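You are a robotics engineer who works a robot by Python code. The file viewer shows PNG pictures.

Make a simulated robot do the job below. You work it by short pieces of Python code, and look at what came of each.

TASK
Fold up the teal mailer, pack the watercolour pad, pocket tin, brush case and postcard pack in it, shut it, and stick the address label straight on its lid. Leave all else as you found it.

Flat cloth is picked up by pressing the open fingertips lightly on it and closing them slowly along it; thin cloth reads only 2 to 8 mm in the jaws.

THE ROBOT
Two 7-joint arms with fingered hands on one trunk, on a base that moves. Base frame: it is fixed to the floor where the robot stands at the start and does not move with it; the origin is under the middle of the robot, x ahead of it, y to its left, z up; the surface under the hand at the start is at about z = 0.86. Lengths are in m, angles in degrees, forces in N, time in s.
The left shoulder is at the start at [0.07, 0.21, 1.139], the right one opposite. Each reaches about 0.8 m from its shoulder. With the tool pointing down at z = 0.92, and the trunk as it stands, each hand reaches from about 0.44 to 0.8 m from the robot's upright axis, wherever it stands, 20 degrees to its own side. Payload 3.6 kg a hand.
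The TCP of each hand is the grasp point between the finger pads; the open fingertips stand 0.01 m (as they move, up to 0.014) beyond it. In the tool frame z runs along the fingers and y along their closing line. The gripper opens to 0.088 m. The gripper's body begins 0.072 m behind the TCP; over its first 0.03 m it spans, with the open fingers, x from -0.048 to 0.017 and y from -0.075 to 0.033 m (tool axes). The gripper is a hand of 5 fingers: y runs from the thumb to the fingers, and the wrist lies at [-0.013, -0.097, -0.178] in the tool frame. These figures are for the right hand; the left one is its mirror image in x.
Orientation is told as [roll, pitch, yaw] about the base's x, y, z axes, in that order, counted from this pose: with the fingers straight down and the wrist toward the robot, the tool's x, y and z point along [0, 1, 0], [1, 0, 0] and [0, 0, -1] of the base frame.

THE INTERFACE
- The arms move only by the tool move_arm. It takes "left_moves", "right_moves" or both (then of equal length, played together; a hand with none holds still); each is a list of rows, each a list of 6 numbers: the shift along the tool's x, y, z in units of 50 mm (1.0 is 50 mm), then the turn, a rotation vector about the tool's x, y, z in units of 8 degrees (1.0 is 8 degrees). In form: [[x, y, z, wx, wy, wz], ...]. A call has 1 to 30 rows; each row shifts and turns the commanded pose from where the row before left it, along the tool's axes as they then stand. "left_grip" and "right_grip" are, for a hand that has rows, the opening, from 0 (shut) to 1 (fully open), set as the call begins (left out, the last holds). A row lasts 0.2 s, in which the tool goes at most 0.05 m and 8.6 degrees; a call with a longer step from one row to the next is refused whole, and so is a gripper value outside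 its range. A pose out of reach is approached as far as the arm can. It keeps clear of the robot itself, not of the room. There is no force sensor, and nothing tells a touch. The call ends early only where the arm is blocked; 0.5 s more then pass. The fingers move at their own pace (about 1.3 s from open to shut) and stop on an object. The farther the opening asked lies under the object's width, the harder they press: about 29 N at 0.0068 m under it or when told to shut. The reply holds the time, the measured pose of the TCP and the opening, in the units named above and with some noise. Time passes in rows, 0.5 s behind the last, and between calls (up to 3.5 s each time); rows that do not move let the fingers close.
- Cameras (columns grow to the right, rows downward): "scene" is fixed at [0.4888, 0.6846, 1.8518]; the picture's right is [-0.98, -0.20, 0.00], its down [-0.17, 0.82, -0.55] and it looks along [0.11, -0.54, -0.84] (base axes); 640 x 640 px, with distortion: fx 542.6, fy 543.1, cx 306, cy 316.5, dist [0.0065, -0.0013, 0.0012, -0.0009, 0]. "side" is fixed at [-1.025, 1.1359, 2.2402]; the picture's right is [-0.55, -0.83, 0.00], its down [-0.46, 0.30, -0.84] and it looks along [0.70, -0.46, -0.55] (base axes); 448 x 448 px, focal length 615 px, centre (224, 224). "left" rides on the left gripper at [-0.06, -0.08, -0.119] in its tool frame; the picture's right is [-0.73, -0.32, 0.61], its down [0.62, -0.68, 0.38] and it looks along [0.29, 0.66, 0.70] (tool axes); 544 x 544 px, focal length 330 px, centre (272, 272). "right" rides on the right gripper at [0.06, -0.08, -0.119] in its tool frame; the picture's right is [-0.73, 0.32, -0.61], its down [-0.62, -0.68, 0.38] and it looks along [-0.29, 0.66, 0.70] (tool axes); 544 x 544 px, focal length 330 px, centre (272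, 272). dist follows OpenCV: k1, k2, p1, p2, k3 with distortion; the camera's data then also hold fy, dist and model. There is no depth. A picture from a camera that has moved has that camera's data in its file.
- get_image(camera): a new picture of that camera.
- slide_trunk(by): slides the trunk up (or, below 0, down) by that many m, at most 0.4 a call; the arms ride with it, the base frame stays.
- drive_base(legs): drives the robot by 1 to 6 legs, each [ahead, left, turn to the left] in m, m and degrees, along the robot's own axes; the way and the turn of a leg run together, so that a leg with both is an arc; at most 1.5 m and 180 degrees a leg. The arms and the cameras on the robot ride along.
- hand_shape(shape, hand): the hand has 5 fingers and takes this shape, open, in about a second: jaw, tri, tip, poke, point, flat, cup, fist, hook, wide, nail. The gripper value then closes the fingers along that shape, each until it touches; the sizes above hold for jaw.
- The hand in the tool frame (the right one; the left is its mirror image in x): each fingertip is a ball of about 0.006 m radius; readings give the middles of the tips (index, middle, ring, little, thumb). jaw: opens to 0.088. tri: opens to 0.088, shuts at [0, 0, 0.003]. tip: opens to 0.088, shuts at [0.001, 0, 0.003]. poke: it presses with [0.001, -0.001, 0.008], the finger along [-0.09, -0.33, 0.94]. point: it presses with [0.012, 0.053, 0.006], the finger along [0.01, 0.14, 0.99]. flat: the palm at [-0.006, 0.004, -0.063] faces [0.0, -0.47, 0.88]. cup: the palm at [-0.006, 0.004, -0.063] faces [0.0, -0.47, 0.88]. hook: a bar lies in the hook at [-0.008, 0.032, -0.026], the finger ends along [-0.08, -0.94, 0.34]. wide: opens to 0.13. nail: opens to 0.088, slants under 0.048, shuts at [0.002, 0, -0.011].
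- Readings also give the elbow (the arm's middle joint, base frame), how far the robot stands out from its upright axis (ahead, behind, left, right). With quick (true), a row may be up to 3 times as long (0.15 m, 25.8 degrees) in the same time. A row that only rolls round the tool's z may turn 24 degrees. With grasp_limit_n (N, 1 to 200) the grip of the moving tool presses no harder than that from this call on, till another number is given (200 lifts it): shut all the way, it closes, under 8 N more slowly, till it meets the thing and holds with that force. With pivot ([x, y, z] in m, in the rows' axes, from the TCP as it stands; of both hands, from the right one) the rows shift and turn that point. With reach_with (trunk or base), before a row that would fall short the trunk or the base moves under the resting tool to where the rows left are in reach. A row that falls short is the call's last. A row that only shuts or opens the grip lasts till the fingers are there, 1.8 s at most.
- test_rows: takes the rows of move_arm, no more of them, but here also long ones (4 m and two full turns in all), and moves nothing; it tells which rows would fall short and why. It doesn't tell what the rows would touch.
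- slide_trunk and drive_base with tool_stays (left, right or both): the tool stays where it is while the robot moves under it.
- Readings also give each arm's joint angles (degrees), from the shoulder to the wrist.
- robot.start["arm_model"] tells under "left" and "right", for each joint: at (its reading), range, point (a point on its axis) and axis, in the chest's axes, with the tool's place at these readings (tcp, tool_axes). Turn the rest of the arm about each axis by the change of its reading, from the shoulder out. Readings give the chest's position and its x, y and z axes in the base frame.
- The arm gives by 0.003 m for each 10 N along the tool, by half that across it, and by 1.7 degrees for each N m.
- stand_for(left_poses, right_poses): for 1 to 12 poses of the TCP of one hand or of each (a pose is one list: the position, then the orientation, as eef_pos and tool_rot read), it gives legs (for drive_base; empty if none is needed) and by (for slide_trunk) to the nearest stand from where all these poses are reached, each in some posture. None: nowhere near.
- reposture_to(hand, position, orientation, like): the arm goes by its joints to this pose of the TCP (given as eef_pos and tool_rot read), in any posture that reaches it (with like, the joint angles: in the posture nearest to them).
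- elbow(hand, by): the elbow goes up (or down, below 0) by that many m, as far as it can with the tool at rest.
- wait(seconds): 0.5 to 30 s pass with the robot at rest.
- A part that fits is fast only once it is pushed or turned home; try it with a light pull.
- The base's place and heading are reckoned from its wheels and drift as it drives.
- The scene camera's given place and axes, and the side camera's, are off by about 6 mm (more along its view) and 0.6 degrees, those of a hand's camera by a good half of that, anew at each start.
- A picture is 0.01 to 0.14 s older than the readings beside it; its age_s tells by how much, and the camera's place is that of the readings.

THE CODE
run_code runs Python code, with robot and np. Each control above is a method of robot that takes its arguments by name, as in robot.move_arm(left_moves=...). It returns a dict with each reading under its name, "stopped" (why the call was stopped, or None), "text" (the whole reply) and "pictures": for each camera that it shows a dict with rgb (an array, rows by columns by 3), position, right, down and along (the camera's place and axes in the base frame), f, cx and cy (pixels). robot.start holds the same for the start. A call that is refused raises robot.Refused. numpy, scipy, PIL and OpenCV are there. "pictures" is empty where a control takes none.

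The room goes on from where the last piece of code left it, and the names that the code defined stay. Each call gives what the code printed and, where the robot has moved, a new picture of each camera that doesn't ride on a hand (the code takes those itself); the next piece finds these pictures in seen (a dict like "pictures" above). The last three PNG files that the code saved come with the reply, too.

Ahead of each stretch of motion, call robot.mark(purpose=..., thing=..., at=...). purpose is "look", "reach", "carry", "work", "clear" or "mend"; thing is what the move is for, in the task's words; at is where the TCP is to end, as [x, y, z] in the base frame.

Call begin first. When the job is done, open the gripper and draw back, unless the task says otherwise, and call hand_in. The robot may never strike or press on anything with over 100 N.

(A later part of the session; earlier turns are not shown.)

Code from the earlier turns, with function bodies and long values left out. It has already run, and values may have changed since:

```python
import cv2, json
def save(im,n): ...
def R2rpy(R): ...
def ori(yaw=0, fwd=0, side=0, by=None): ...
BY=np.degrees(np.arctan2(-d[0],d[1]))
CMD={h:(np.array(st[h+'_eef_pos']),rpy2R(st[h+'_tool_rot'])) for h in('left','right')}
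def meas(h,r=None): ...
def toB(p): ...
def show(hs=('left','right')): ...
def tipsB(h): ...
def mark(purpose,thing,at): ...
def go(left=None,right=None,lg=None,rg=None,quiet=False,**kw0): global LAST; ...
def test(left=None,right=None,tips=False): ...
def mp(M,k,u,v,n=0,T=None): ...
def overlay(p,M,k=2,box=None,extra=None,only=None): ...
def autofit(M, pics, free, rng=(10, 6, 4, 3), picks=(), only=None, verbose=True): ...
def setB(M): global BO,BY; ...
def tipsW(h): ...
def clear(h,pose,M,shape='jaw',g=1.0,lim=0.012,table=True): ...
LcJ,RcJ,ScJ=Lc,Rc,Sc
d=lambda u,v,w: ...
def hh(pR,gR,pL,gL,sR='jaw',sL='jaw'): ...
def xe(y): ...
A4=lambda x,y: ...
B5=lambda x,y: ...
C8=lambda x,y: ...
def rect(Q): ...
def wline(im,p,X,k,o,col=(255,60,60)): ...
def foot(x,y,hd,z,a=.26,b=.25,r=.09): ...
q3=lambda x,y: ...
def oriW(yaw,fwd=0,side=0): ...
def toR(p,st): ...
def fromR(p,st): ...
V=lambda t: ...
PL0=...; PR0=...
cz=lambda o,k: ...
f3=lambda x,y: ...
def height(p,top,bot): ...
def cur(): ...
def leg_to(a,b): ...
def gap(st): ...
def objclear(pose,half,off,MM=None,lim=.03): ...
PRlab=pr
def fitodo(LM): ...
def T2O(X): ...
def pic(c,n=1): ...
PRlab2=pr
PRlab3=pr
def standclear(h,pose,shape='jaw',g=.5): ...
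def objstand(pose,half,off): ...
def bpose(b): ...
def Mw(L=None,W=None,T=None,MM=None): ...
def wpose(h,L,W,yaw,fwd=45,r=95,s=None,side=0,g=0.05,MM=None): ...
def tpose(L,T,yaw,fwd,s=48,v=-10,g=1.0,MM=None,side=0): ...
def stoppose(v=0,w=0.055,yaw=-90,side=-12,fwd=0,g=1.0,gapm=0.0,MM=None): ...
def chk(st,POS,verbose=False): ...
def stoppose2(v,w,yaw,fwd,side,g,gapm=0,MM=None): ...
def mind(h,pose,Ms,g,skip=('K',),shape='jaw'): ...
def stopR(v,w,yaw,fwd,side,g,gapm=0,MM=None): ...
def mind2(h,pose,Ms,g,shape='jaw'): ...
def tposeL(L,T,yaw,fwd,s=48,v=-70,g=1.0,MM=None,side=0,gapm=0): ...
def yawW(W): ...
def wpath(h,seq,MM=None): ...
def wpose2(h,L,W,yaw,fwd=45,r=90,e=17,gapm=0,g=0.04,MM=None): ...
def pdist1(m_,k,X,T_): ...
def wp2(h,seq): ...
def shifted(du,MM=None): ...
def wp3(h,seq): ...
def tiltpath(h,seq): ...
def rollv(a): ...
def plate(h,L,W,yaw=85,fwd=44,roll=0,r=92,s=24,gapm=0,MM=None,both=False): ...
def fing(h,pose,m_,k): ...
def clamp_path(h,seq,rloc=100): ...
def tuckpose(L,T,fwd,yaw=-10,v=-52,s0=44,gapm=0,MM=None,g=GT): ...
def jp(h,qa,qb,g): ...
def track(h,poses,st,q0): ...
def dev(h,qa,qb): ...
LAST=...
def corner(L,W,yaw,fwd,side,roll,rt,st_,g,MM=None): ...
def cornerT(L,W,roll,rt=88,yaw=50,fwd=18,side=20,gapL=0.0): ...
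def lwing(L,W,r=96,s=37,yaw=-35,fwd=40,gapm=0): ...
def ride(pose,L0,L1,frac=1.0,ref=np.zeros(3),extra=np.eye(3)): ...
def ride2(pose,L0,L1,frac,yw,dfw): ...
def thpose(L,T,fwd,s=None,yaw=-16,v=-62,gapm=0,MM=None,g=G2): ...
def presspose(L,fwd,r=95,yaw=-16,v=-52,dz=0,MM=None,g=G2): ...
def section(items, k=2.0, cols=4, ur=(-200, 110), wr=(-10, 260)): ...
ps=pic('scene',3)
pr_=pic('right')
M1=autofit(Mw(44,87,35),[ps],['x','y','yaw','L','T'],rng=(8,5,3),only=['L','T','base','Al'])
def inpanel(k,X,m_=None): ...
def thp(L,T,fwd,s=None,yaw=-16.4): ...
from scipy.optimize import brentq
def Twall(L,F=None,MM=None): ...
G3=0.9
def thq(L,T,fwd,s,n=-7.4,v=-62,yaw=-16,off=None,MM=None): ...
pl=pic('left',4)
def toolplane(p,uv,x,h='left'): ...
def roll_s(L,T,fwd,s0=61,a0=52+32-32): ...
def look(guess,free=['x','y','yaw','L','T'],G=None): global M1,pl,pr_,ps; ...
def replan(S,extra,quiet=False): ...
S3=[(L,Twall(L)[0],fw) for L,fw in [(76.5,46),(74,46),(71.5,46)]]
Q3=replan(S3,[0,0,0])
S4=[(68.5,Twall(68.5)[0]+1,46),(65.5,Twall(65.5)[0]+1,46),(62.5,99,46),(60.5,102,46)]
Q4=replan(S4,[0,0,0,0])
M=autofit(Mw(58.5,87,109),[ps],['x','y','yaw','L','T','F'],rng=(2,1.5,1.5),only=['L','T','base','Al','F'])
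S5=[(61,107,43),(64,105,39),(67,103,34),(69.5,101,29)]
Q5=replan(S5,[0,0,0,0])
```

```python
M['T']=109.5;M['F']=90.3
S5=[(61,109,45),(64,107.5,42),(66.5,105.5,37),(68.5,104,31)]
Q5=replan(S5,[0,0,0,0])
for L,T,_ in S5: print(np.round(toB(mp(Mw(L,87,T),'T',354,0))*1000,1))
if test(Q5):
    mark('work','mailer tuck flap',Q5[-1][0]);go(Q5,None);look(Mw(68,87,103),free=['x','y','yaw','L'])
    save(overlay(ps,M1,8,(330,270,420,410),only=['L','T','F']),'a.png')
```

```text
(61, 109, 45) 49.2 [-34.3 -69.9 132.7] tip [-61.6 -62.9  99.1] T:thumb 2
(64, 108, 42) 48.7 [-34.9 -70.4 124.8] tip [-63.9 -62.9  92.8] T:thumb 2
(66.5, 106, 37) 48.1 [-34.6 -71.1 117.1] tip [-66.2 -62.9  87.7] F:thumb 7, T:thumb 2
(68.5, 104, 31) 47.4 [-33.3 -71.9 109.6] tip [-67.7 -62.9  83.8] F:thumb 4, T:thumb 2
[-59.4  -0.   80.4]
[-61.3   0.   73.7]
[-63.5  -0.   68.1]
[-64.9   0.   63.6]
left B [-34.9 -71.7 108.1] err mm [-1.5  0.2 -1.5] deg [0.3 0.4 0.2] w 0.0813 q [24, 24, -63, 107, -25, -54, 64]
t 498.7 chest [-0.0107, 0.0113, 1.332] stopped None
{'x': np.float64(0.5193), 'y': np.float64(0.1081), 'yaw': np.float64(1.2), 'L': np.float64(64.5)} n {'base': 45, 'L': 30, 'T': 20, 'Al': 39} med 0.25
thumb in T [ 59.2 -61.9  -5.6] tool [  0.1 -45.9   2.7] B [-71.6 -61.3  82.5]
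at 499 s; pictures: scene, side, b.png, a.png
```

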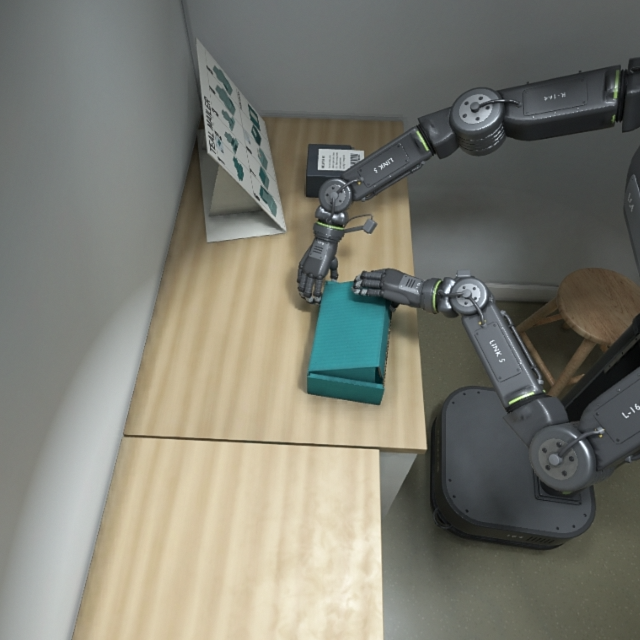

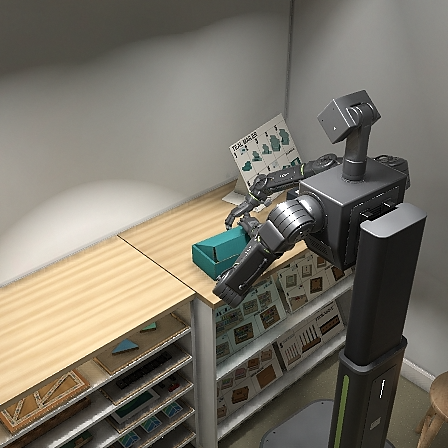

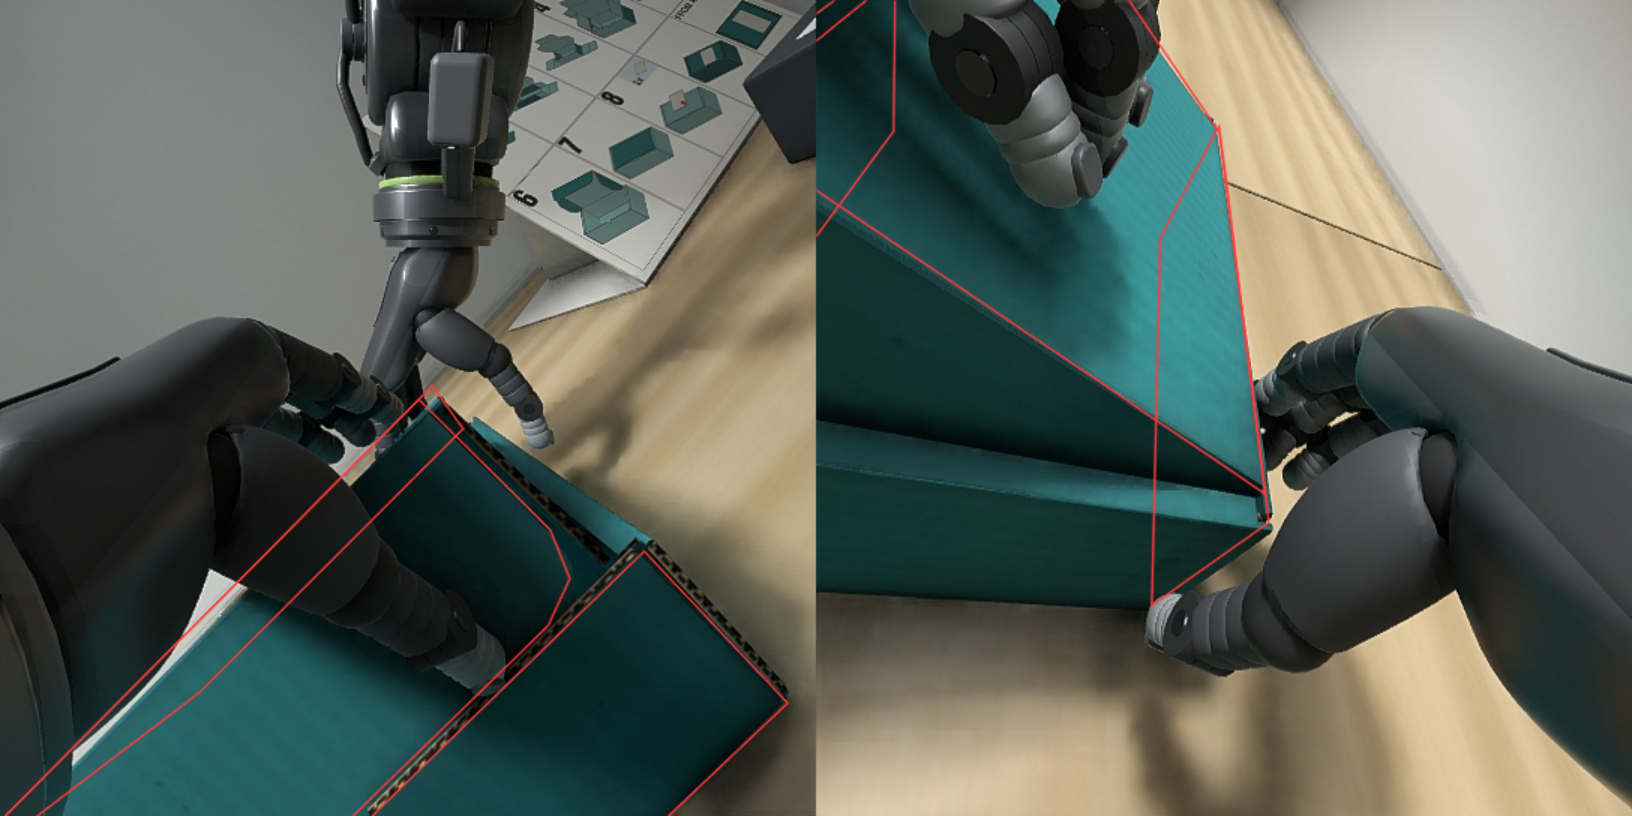

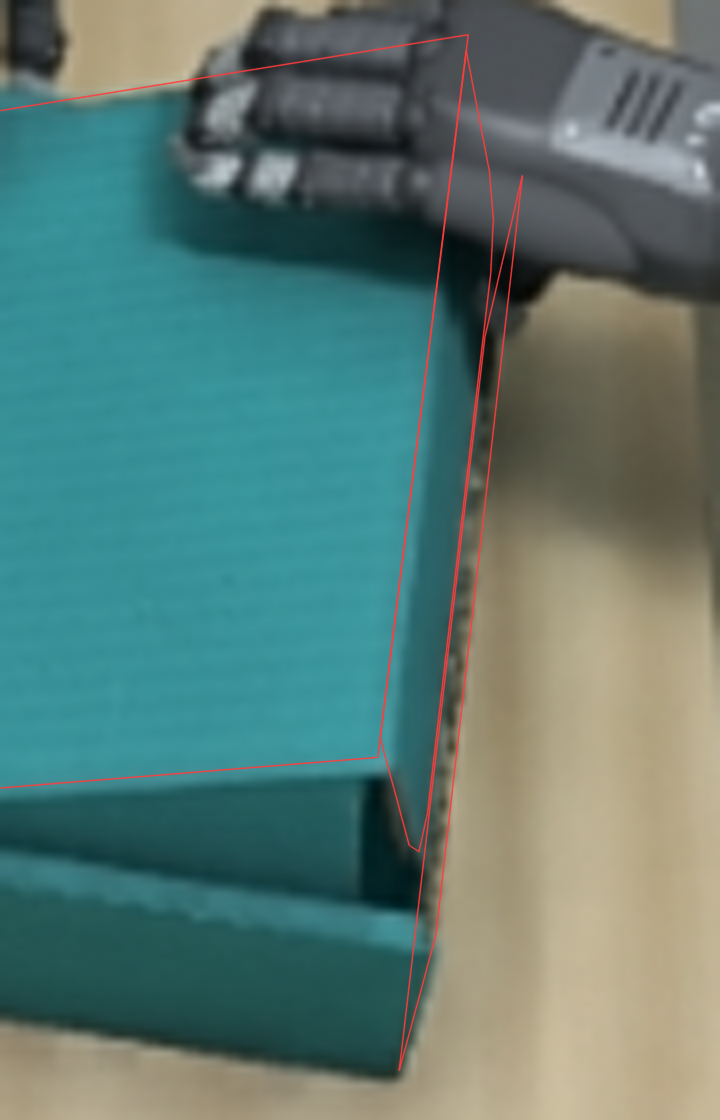

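```python
M1=autofit(Mw(68.5,87,102,M1),[ps],['x','y','yaw','L'],rng=(2,1.5,1.5),only=['L','base','Al'])
M1['T']=brentq(lambda T:inpanel('T',tipsW('left')[4],Mw(None,87,T,M1))[2]+6.5,80,120)
M=M1;setB(M);print(M['L'],M['T'],inpanel('T',tipsW('left')[4])-[287,0,0],np.round(toB(mp(M,'T',354,0))*1000,1))
print(inpanel('L',tipsW('left'))-[147,0,0]);print(np.round(tipsB('left')*1000,1))
save(overlay(ps,M,8,(330,270,420,410),only=['L','T','F']),'a.png')
save(cv2.resize(np.hstack([overlay(pl,M,1,only=['L','T','F']),overlay(pr_,M,1,only=['L','T','F','K'])]),None,fx=1.5,fy=1.5),'b.png')
save(section([('now',M,[('left',meas('left'),G3)])],2.5,1),'c.png')
```

```text
{'x': np.float64(0.5196), 'y': np.float64(0.108), 'yaw': np.float64(1.2), 'L': np.float64(68.6)} n {'base': 45, 'L': 27, 'Al': 39} med 0.25
68.57260714284438 101.77367074330638 [ 49.3 -61.7  -6.5] [-67.5  -0.   63.9]
[[ 85.4 -87.9 -21.8]
 [ 82.6 -74.1 -23.6]
 [ 81.5 -60.1 -27.1]
 [ 90.2 -45.5 -36. ]
 [136.3 -61.7  49.6]]
[[  4.7 -87.9 127.9]
 [  8.  -74.1 128.5]
 [ 10.4 -60.1 131.2]
 [  5.9 -45.5 142.8]
 [-70.3 -61.7  82.5]]
at 499 s; pictures: a.png, b.png, c.png
```

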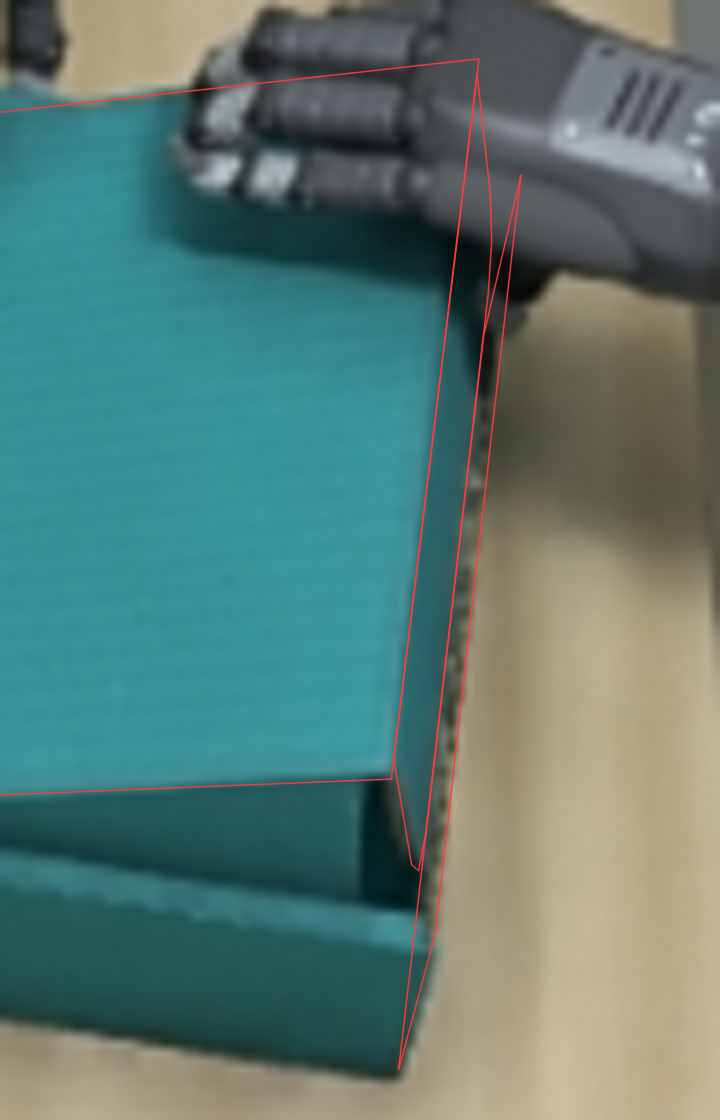

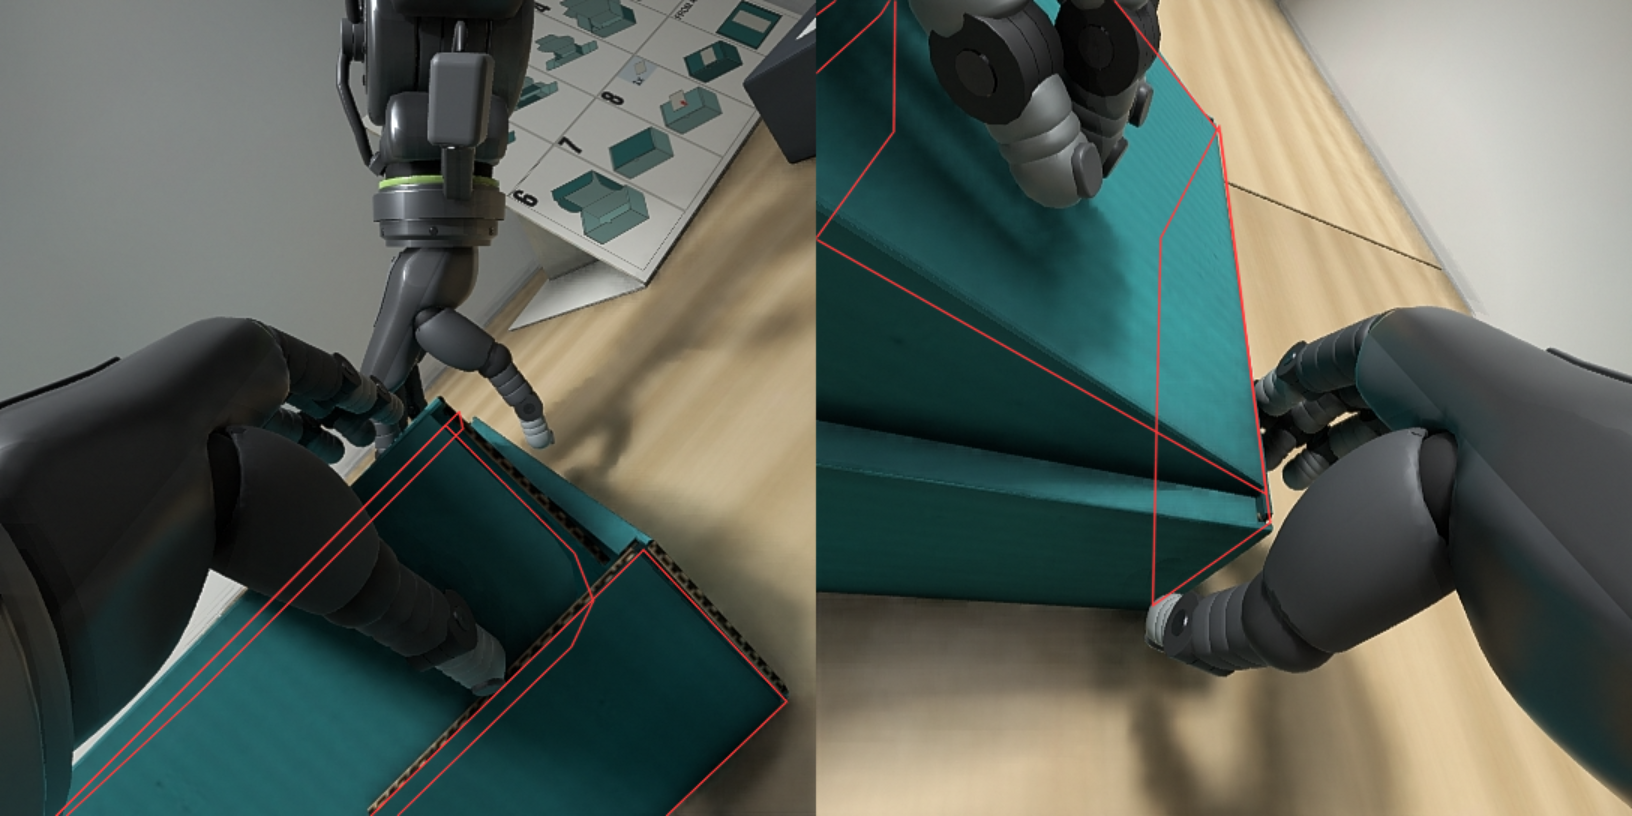

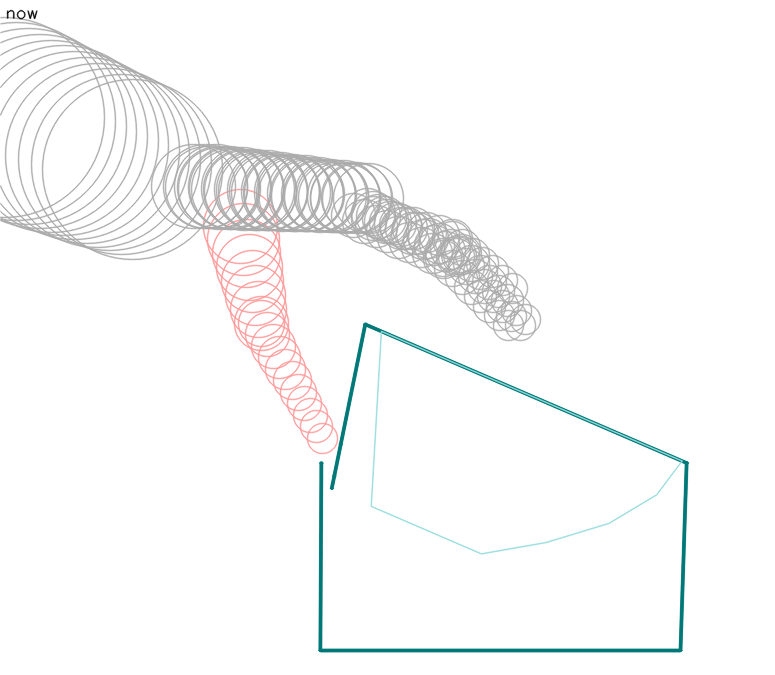

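```python
c=CMD['left'];TW=np.array(tipsW('left'));offT=c[1].T@(TW[4]-c[0]);offI=c[1].T@(TW[0]-c[0]);offM=c[1].T@(TW[1]-c[0]);yw=R2rpy(c[1])[2]-BY
Q6=[]
for fw in (26,21.5):
    R=ori(yw,fw,0);Q6.append((TW[4]+d(0,0,0.0005*(31-fw)/5)-R@offT,R))
ri,vi,ni=inpanel('L',Q6[-1][0]+Q6[-1][1]@offI)-[147,0,0];print(ri,vi,ni)
def fp(L,fw,r=ri,v=vi,n=-7.3):
    R=ori(yw,fw,0);return (mp(Mw(L,87,90),'L',147+r,v,n)-R@offI,R)
for L,fw in [(72,16.5),(76,13),(81,11),(86,10),(90,10)]: Q6.append(fp(L,fw))
for q,L in zip(Q6,(68.6,68.6,72,76,81,86,90)):
    m_=Mw(L,87,101.8 if L<70 else 99-(L-70)*0.6)
    print(L,np.round(toB(q[0])*1000,1),'thumb',np.round(toB(q[0]+q[1]@offT)*1000,1),'idx',np.round(toB(q[0]+q[1]@offI)*1000,1),clear('left',q,m_,'jaw',G3,0.012))
print(np.round(tipsB('right')*1000,1))
print(test(Q6))
```

```text
74.69999999999999 -89.6 -12.6
68.6 [-29.9 -72.7 106.5] thumb [-70.3 -61.7  83. ] idx [  8.3 -88.9 121.3] F:thumb 4, T:thumb -2
68.6 [-28.2 -73.2 103.6] thumb [-70.3 -61.7  83.4] idx [ 10.9 -89.6 115.2] F:thumb 5, L:index 8, T:thumb -2
72 [-33.2 -72.9  98.5] thumb [-76.9 -61.1  82.2] idx [  6.7 -89.6 106.4] F:thumb 3, L:index 3, T:thumb 2, Wr:index 10
76 [-35.7 -72.8  96.4] thumb [-80.2 -60.7  82.9] idx [  4.7 -89.6 101.6] F:thumb 5, L:index 3, T:thumb 5, Wr:index 9
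81 [-37.9 -72.8  91.7] thumb [-82.9 -60.6  79.8] idx [  2.5 -89.6  95.4] F:thumb 5, L:index 3, T:thumb 8, Wr:index 9
86 [-39.6 -72.8  86.1] thumb [-84.7 -60.5  75. ] idx [  0.9 -89.6  89. ] F:thumb 4, L:middle 3, T:thumb 9, Wr:index 9
90 [-40.5 -72.8  80.9] thumb [-85.6 -60.5  69.9] idx [  0.1 -89.6  83.8] F:thumb 5, L:middle 2, T:thumb 10, Wr:index 9
[[  79.3  -68.4   52.2]
 [  92.1  -72.6   50.2]
 [ 104.8  -77.9   49.5]
 [ 118.9  -83.    57.2]
 [  58.1 -128.6   45.9]]
True
at 499 s; pictures: scene, side
```

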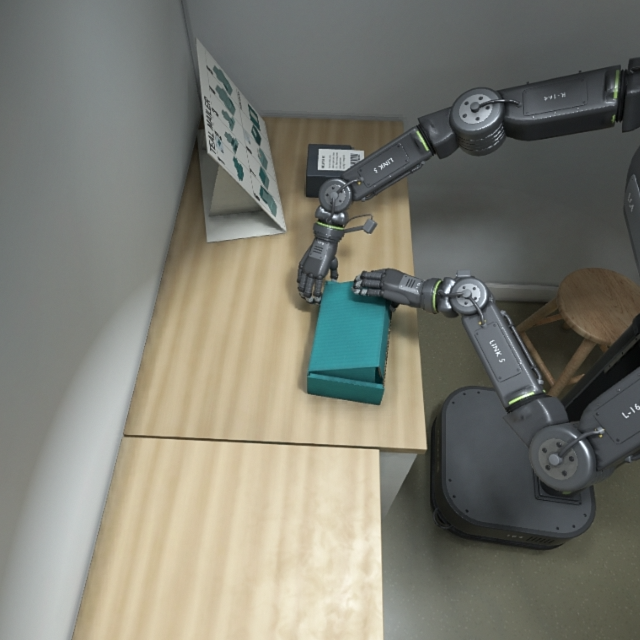

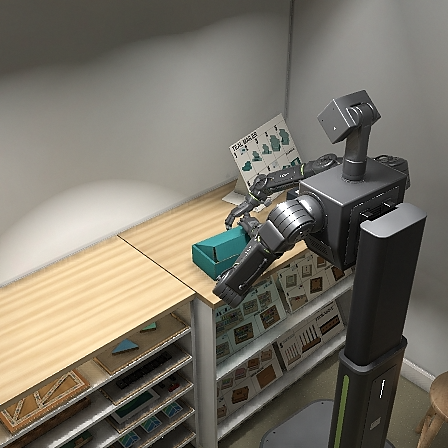

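```python
Q6=[]
for fw in (26,21,17):
    R=ori(yw,fw,0);Q6.append((TW[4]+d(0,0,0.0003*(31-fw)/5)-R@offT,R))
ri,vi,ni=inpanel('L',Q6[-1][0]+Q6[-1][1]@offI)-[147,0,0];print(ri,vi,ni)
for L,fw,dr in [(72,13,1),(76,10,2),(81,8,3),(86,7,4),(90,7,4)]: Q6.append(fp(L,fw,ri+dr,vi,-6.5))
for q,L in zip(Q6,(68.6,68.6,68.6,72,76,81,86,90)):
    m_=Mw(L,87,101.8 if L<70 else 99-(L-70)*0.6)
    print(L,np.round(toB(q[0])*1000,1),'thumb',np.round(toB(q[0]+q[1]@offT)*1000,1),'idx',np.round(toB(q[0]+q[1]@offI)*1000,1),clear('left',q,m_,'jaw',G3,0.008),hh(CMD['right'],0.6,q,G3))
if test(Q6):
    mark('work','mailer lid',Q6[-1][0]);go(Q6,None)
    ps=pic('scene',3);pl=pic('left');pr_=pic('right')
    M1=autofit(Mw(88,87,88),[ps],['x','y','yaw','L'],rng=(3,2,1.5),only=['L','base','Al'])
    save(overlay(ps,M1,6,(295,265,415,415),only=['L','F']),'a.png')
    save(cv2.resize(np.hstack([pl['rgb'],pr_['rgb']]),None,fx=1.5,fy=1.5),'b.png');print(np.round(tipsB('left')*1000,1))
```

```text
69.9 -90.2 -7.0
68.6 [-29.9 -72.7 106.3] thumb [-70.3 -61.7  82.8] idx [  8.3 -88.9 121.1] F:thumb 4, T:thumb -2 thenar-index 57
68.6 [-28.  -73.2 102.9] thumb [-70.3 -61.7  83.1] idx [ 11.2 -89.7 114.1] F:thumb 4, L:index 7, T:thumb -2 thenar-index 54
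68.6 [-26.8 -73.5 100. ] thumb [-70.3 -61.7  83.3] idx [ 13.1 -90.2 108.2] F:thumb 4, L:index 3, T:thumb -2 indexP-middle 52
72 [-30.3 -73.4  99.1] thumb [-74.8 -61.3  85.6] idx [ 10.  -90.2 104.3] F:thumb 6, L:index 2, T:thumb 1 thenar-index 55
76 [-33.4 -73.4  97.1] thumb [-78.6 -61.1  86. ] idx [  7.1 -90.2 100. ] F:thumb 7, L:index 2, T:thumb 4 thenar-index 57
81 [-36.5 -73.3  92.9] thumb [-82.  -61.   83.4] idx [  4.1 -90.2  94.2] F:thumb 7, L:index 2, T:thumb 7 thenar-index 59
86 [-39.  -73.3  87.5] thumb [-84.6 -60.9  78.9] idx [  1.7 -90.2  88.1] F:thumb 5, L:middle 2 thenar-index 61
90 [-39.8 -73.3  82.4] thumb [-85.4 -60.9  73.8] idx [  0.9 -90.2  83. ] F:thumb 4, L:middle 1 thumb-index 61
left B [-39.3 -73.   82.4] err mm [0.5 0.3 0. ] deg [ 0.1 -0.1  0.3] w 0.0794 q [34, 20, -64, 102, 6, -69, 51]
t 501.0 chest [-0.0107, 0.0116, 1.3323] stopped None
{'x': np.float64(0.5172), 'y': np.float64(0.1083), 'yaw': np.float64(1.0), 'L': np.float64(88.0)} n {'base': 21, 'L': 49, 'Al': 40} med 0.28
[[  1.7 -89.5  85.3]
 [  8.9 -75.7  85.1]
 [ 10.3 -62.6  88. ]
 [ 11.  -49.3 101.9]
 [-82.3 -61.1  73.6]]
at 501 s; pictures: scene, side, a.png, b.png
```

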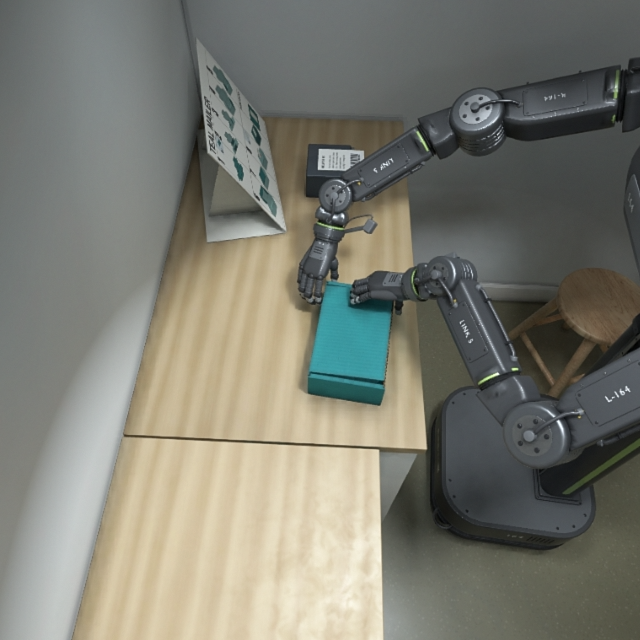

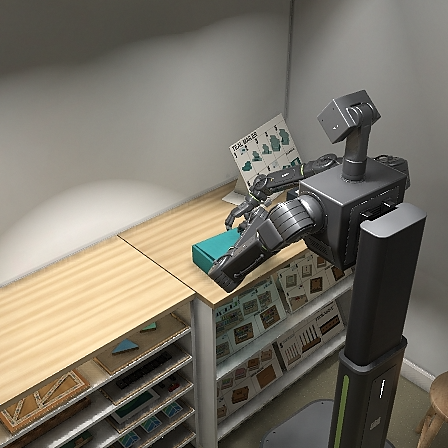

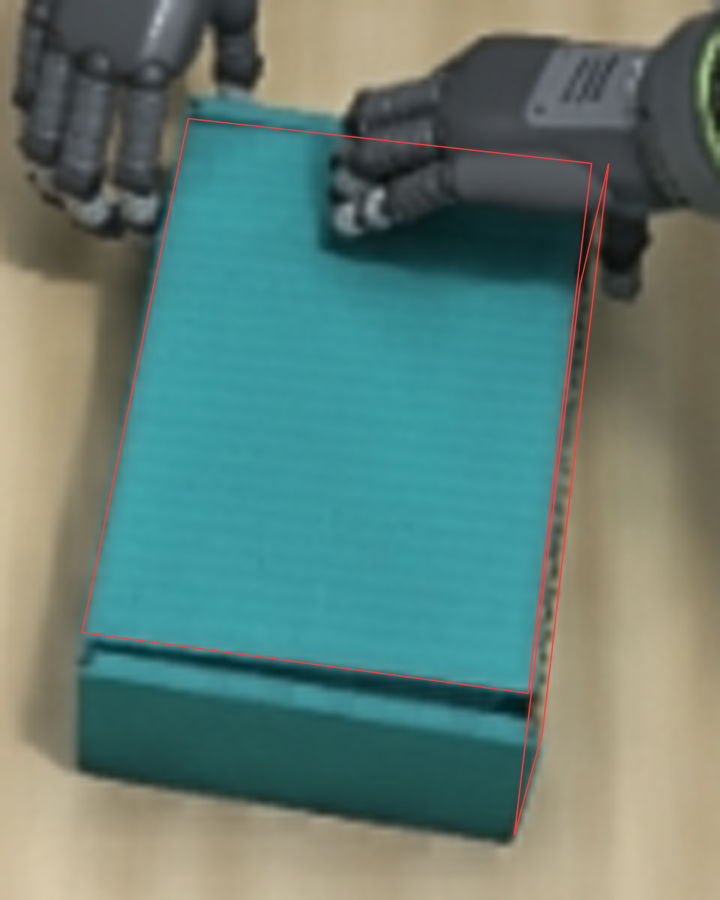

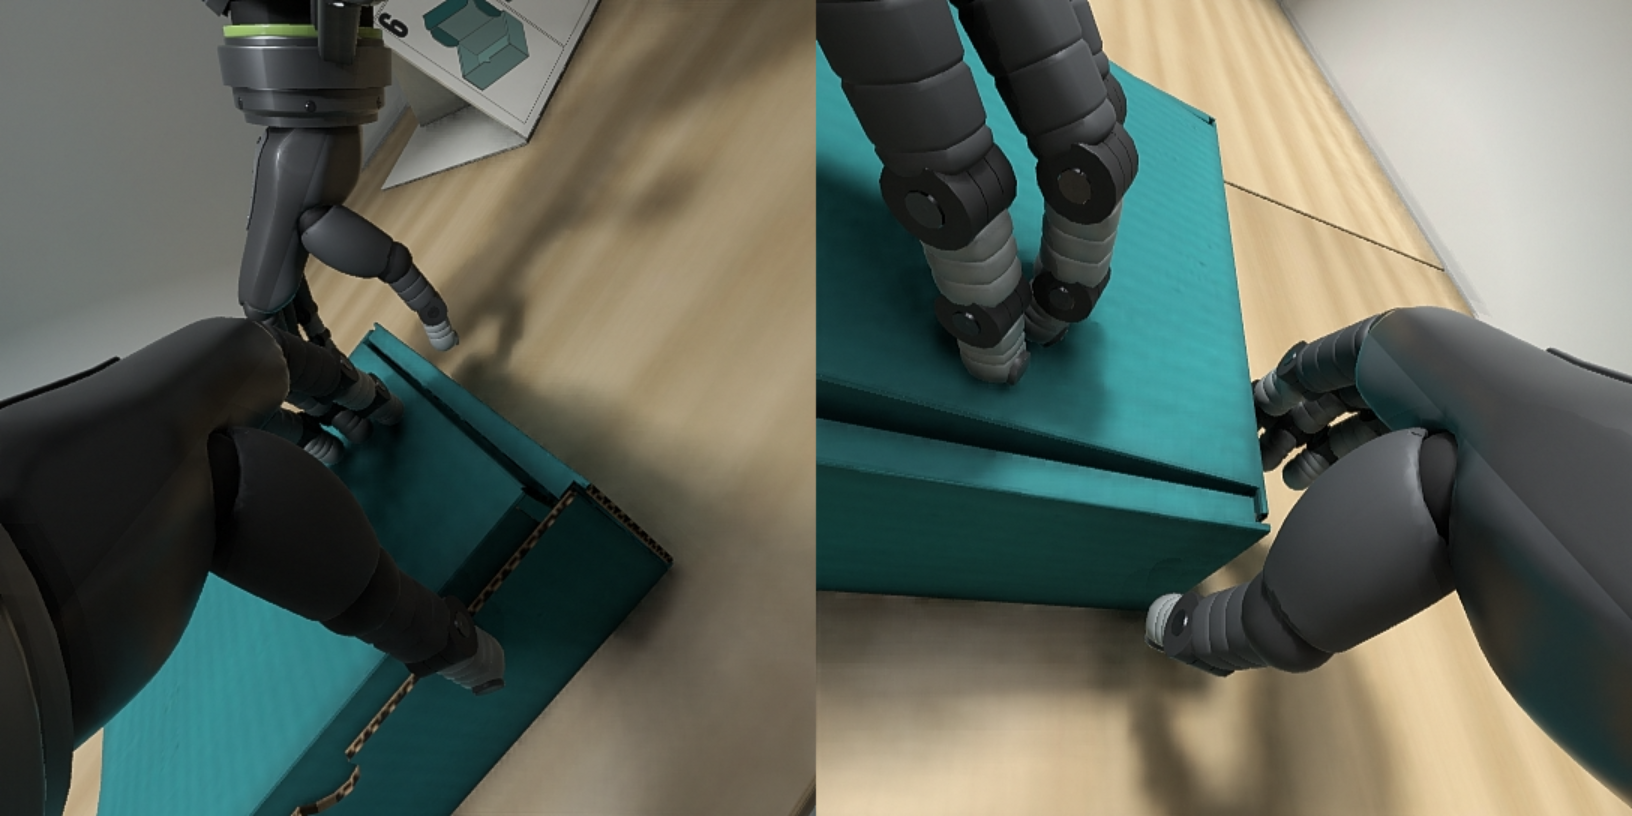

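```python
M=M1;M['T']=87;setB(M)
c=CMD['left'];Q7=[(c[0]+d(-0.0005,0,-0.0035),c[1]),(c[0]+d(-0.001,0,-0.007),c[1])]
if test(Q7):
    mark('work','mailer lid',Q7[-1][0]);go(Q7,None)
    ps=pic('scene',3);pl=pic('left');pr_=pic('right')
    M1=autofit(Mw(92,87,87),[ps],['x','y','yaw','L'],rng=(3,2,1.5),only=['L','base','Al'])
    save(overlay(ps,M1,6,(295,265,415,415),only=['L','F']),'a.png')
    save(cv2.resize(np.hstack([pl['rgb'],pr_['rgb']]),None,fx=1.5,fy=1.5),'b.png');print(np.round(tipsB('left')*1000,1));print(np.round(np.array(LAST['left_fingertips'])*1000,1))
```

```text
left B [-38.5 -73.7  75.5] err mm [-0.4  0.1  0.1] deg [ 0.1 -0.1  0.2] w 0.0798 q [33, 20, -64, 101, 5, -68, 51]
t 502.0 chest [-0.0108, 0.0114, 1.3323] stopped None
{'x': np.float64(0.5176), 'y': np.float64(0.1083), 'yaw': np.float64(1.2), 'L': np.float64(87.9)} n {'base': 21, 'L': 49, 'Al': 40} med 0.25
[[  0.4 -89.   77.1]
 [  6.2 -77.   78. ]
 [ 11.1 -63.2  81.1]
 [ 11.7 -49.9  95. ]
 [-81.6 -61.9  66.7]]
[[ -4.7  41.4   3.6]
 [  8.4  44.    3. ]
 [ 23.   45.5   0.1]
 [ 36.   44.4 -14. ]
 [  0.3 -45.4   3.2]]
at 502 s; pictures: scene, side, a.png, b.png
```

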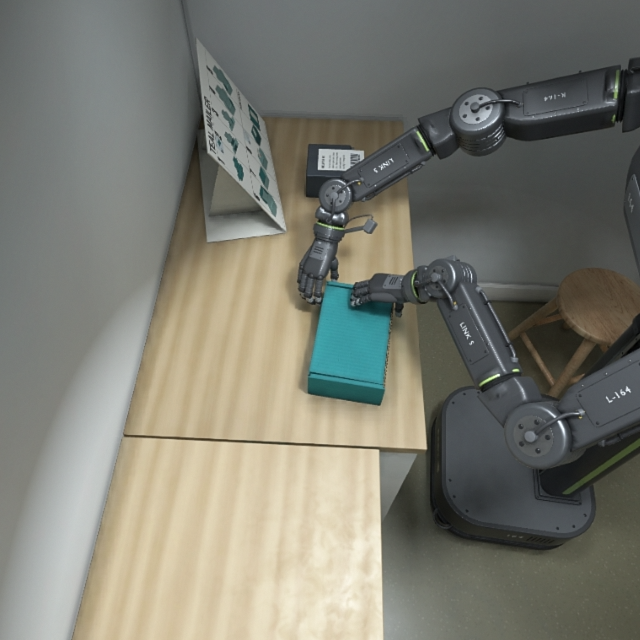

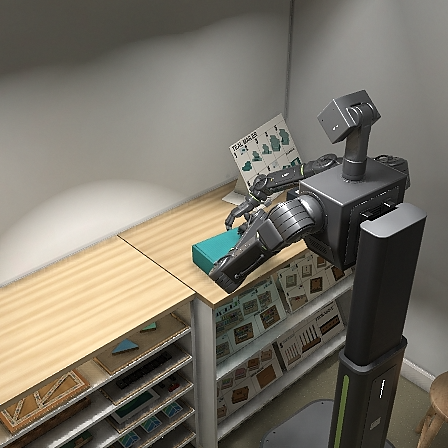

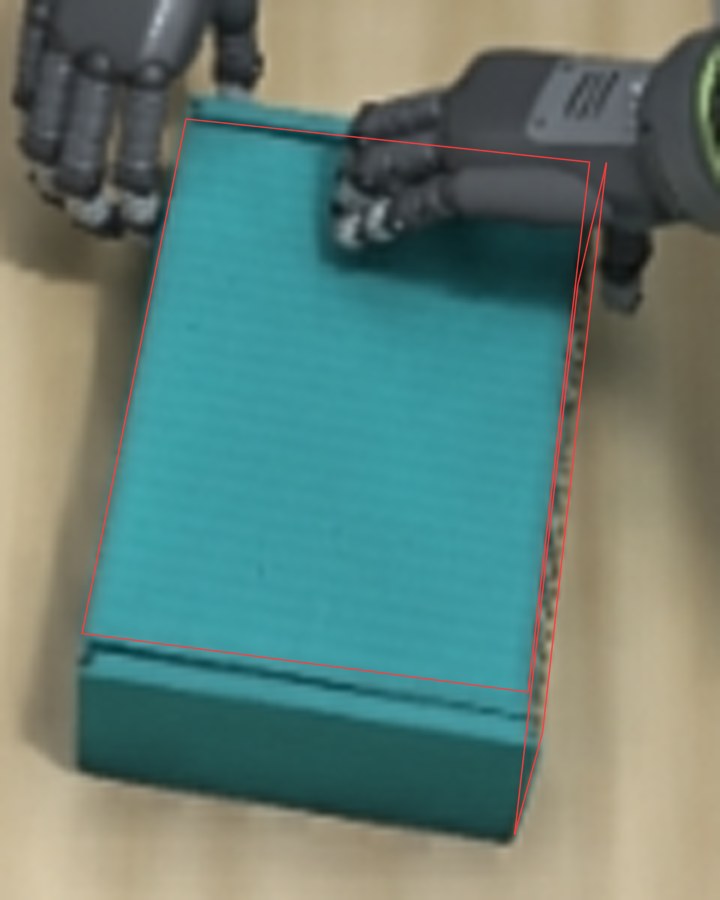

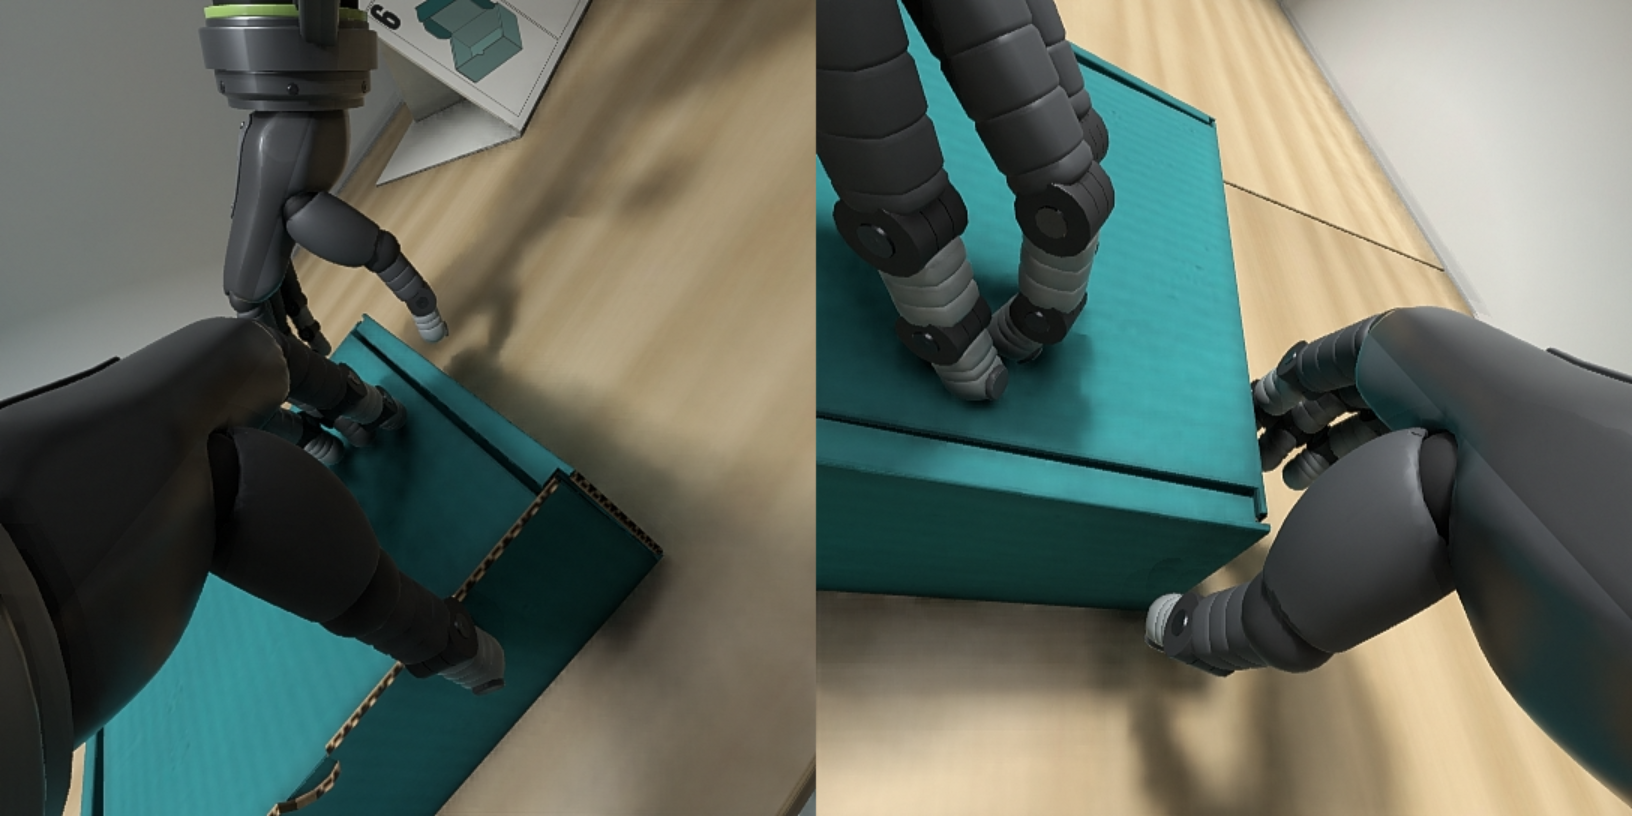

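```python
c=CMD['left'];Q8=[(c[0]+d(0,0,0.005),c[1]),(c[0]+d(0,0,0.012),c[1]),(c[0]+d(0,0,0.022),c[1])]
if test(Q8):
    mark('clear','mailer lid',Q8[-1][0]);go(Q8,None)
    ps=pic('scene',3);pl=pic('left');pr_=pic('right')
    save(overlay(ps,Mw(92,87,87),6,(295,265,415,415),only=['F']),'a.png')
    save(cv2.resize(np.hstack([pl['rgb'],pr_['rgb']]),None,fx=1.5,fy=1.5),'b.png');print(np.round(tipsB('left')*1000,1))
```

```text
left B [-38.4 -73.5  97.3] err mm [-0.3  0.3 -0.1] deg [0.  0.2 0.3] w 0.0779 q [34, 20, -63, 104, 7, -71, 50]
t 503.3 chest [-0.0105, 0.0114, 1.3323] stopped None
[[  3.6 -90.  100.1]
 [  6.9 -76.1  99.7]
 [ 11.2 -62.9 102.6]
 [ 11.8 -49.7 116.5]
 [-81.5 -61.8  88.8]]
at 503 s; pictures: scene, side, a.png, b.png
```

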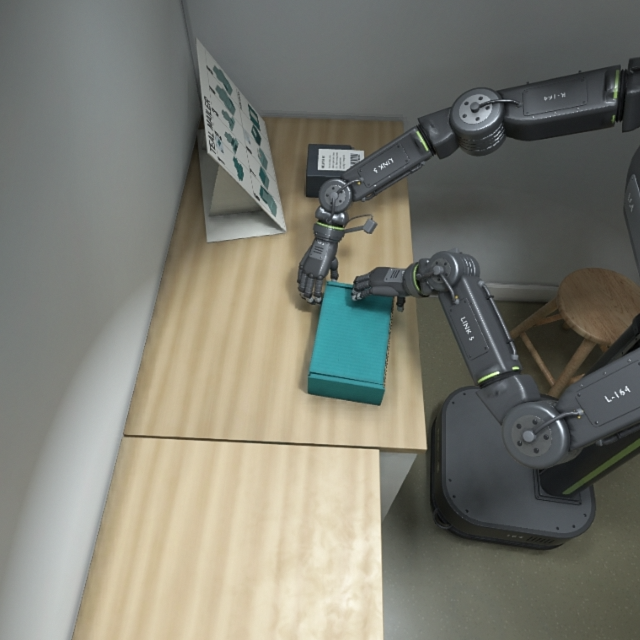

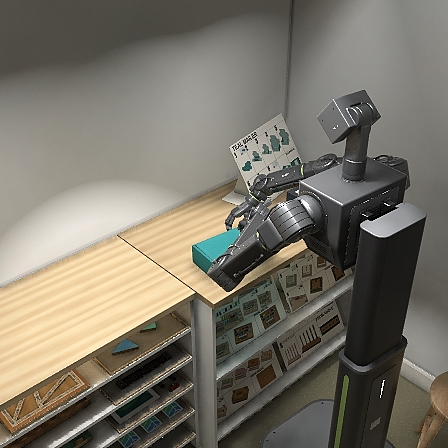

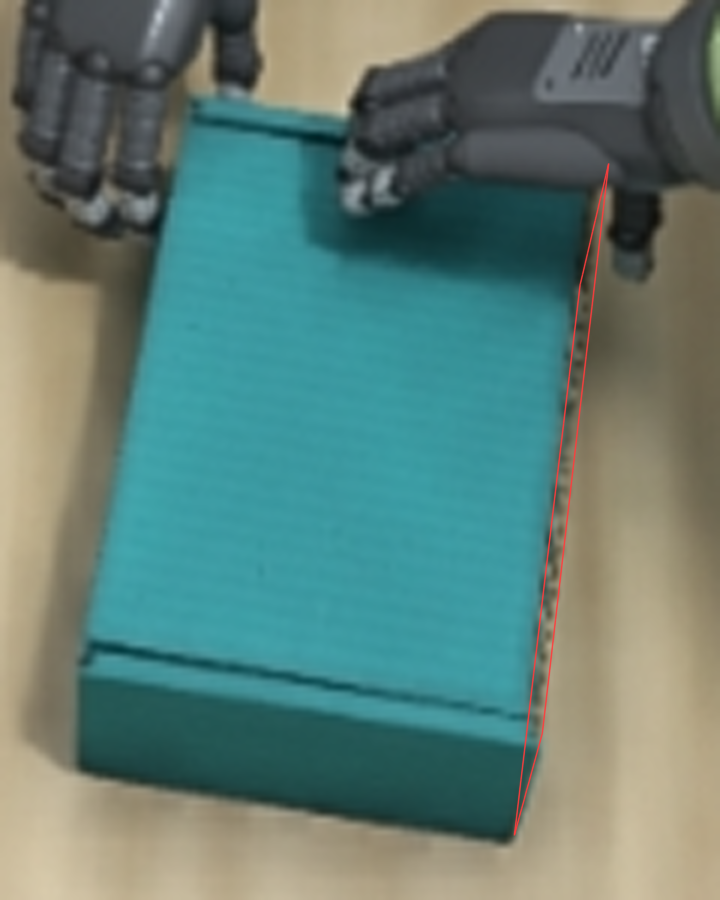

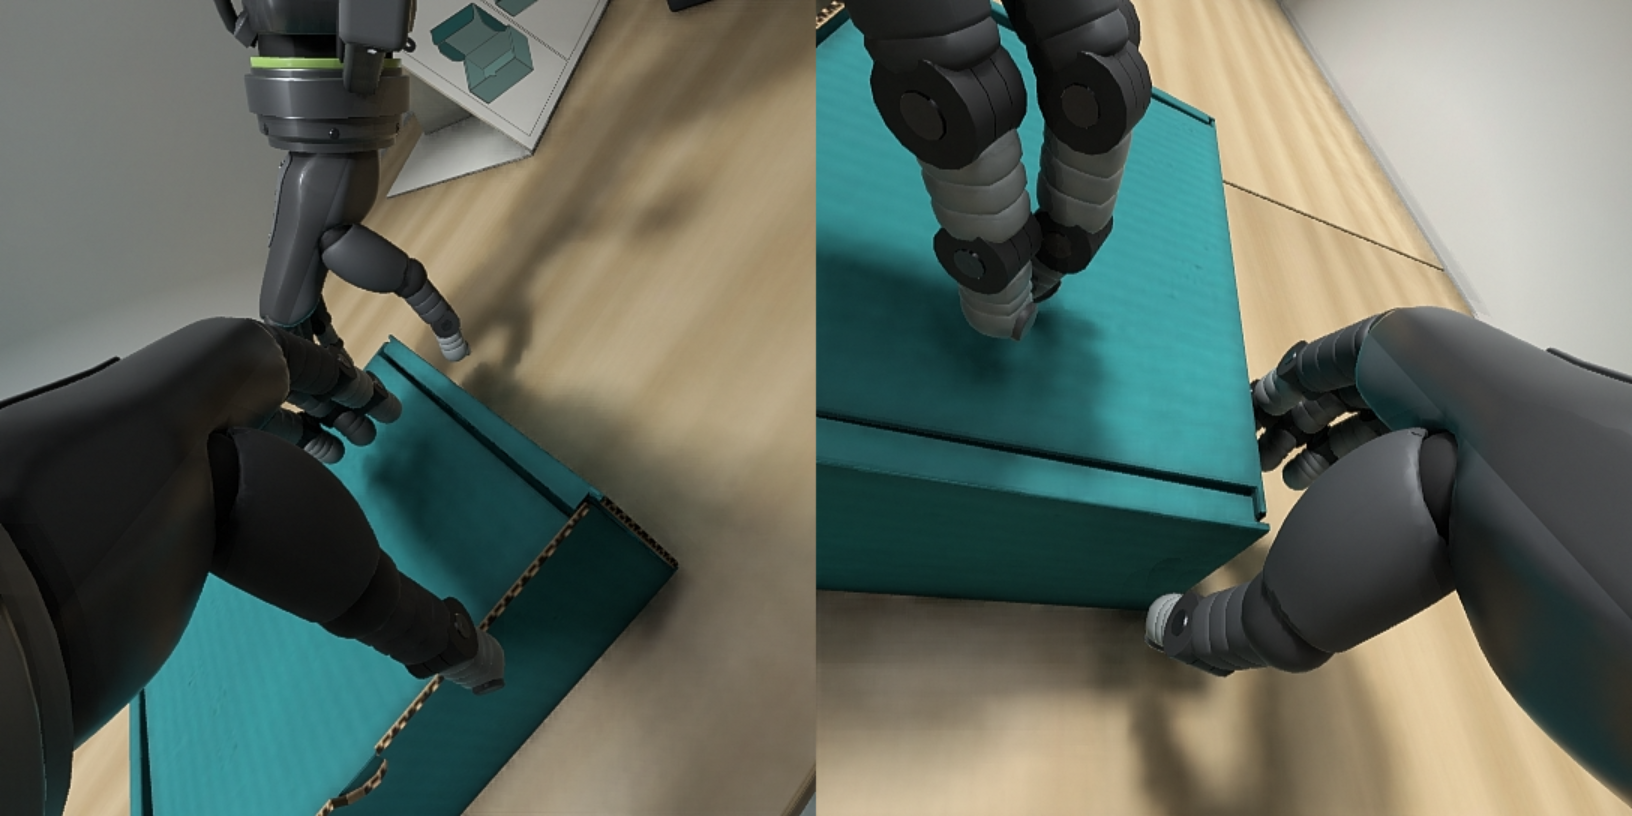

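```python
M=Mw(93,88,87,M1);M['F']=89;setB(M)
save(np.hstack([PRlab['rgb'],PRlab2['rgb'],PRlab3['rgb']]),'a.png')
ps=pic('scene',6);pd_=pic('side',6)
a=cv2.resize(ps['rgb'][120:220,290:390],None,fx=8,fy=8,interpolation=cv2.INTER_CUBIC);b=cv2.resize(pd_['rgb'][105:205,220:320],None,fx=8,fy=8,interpolation=cv2.INTER_CUBIC)
save(np.hstack([a,b]),'b.png')
save(np.hstack([PR0['rgb'],PL0['rgb'],RcJ['rgb']]),'c.png')
```

```text
at 503 s; pictures: a.png, b.png, c.png
```

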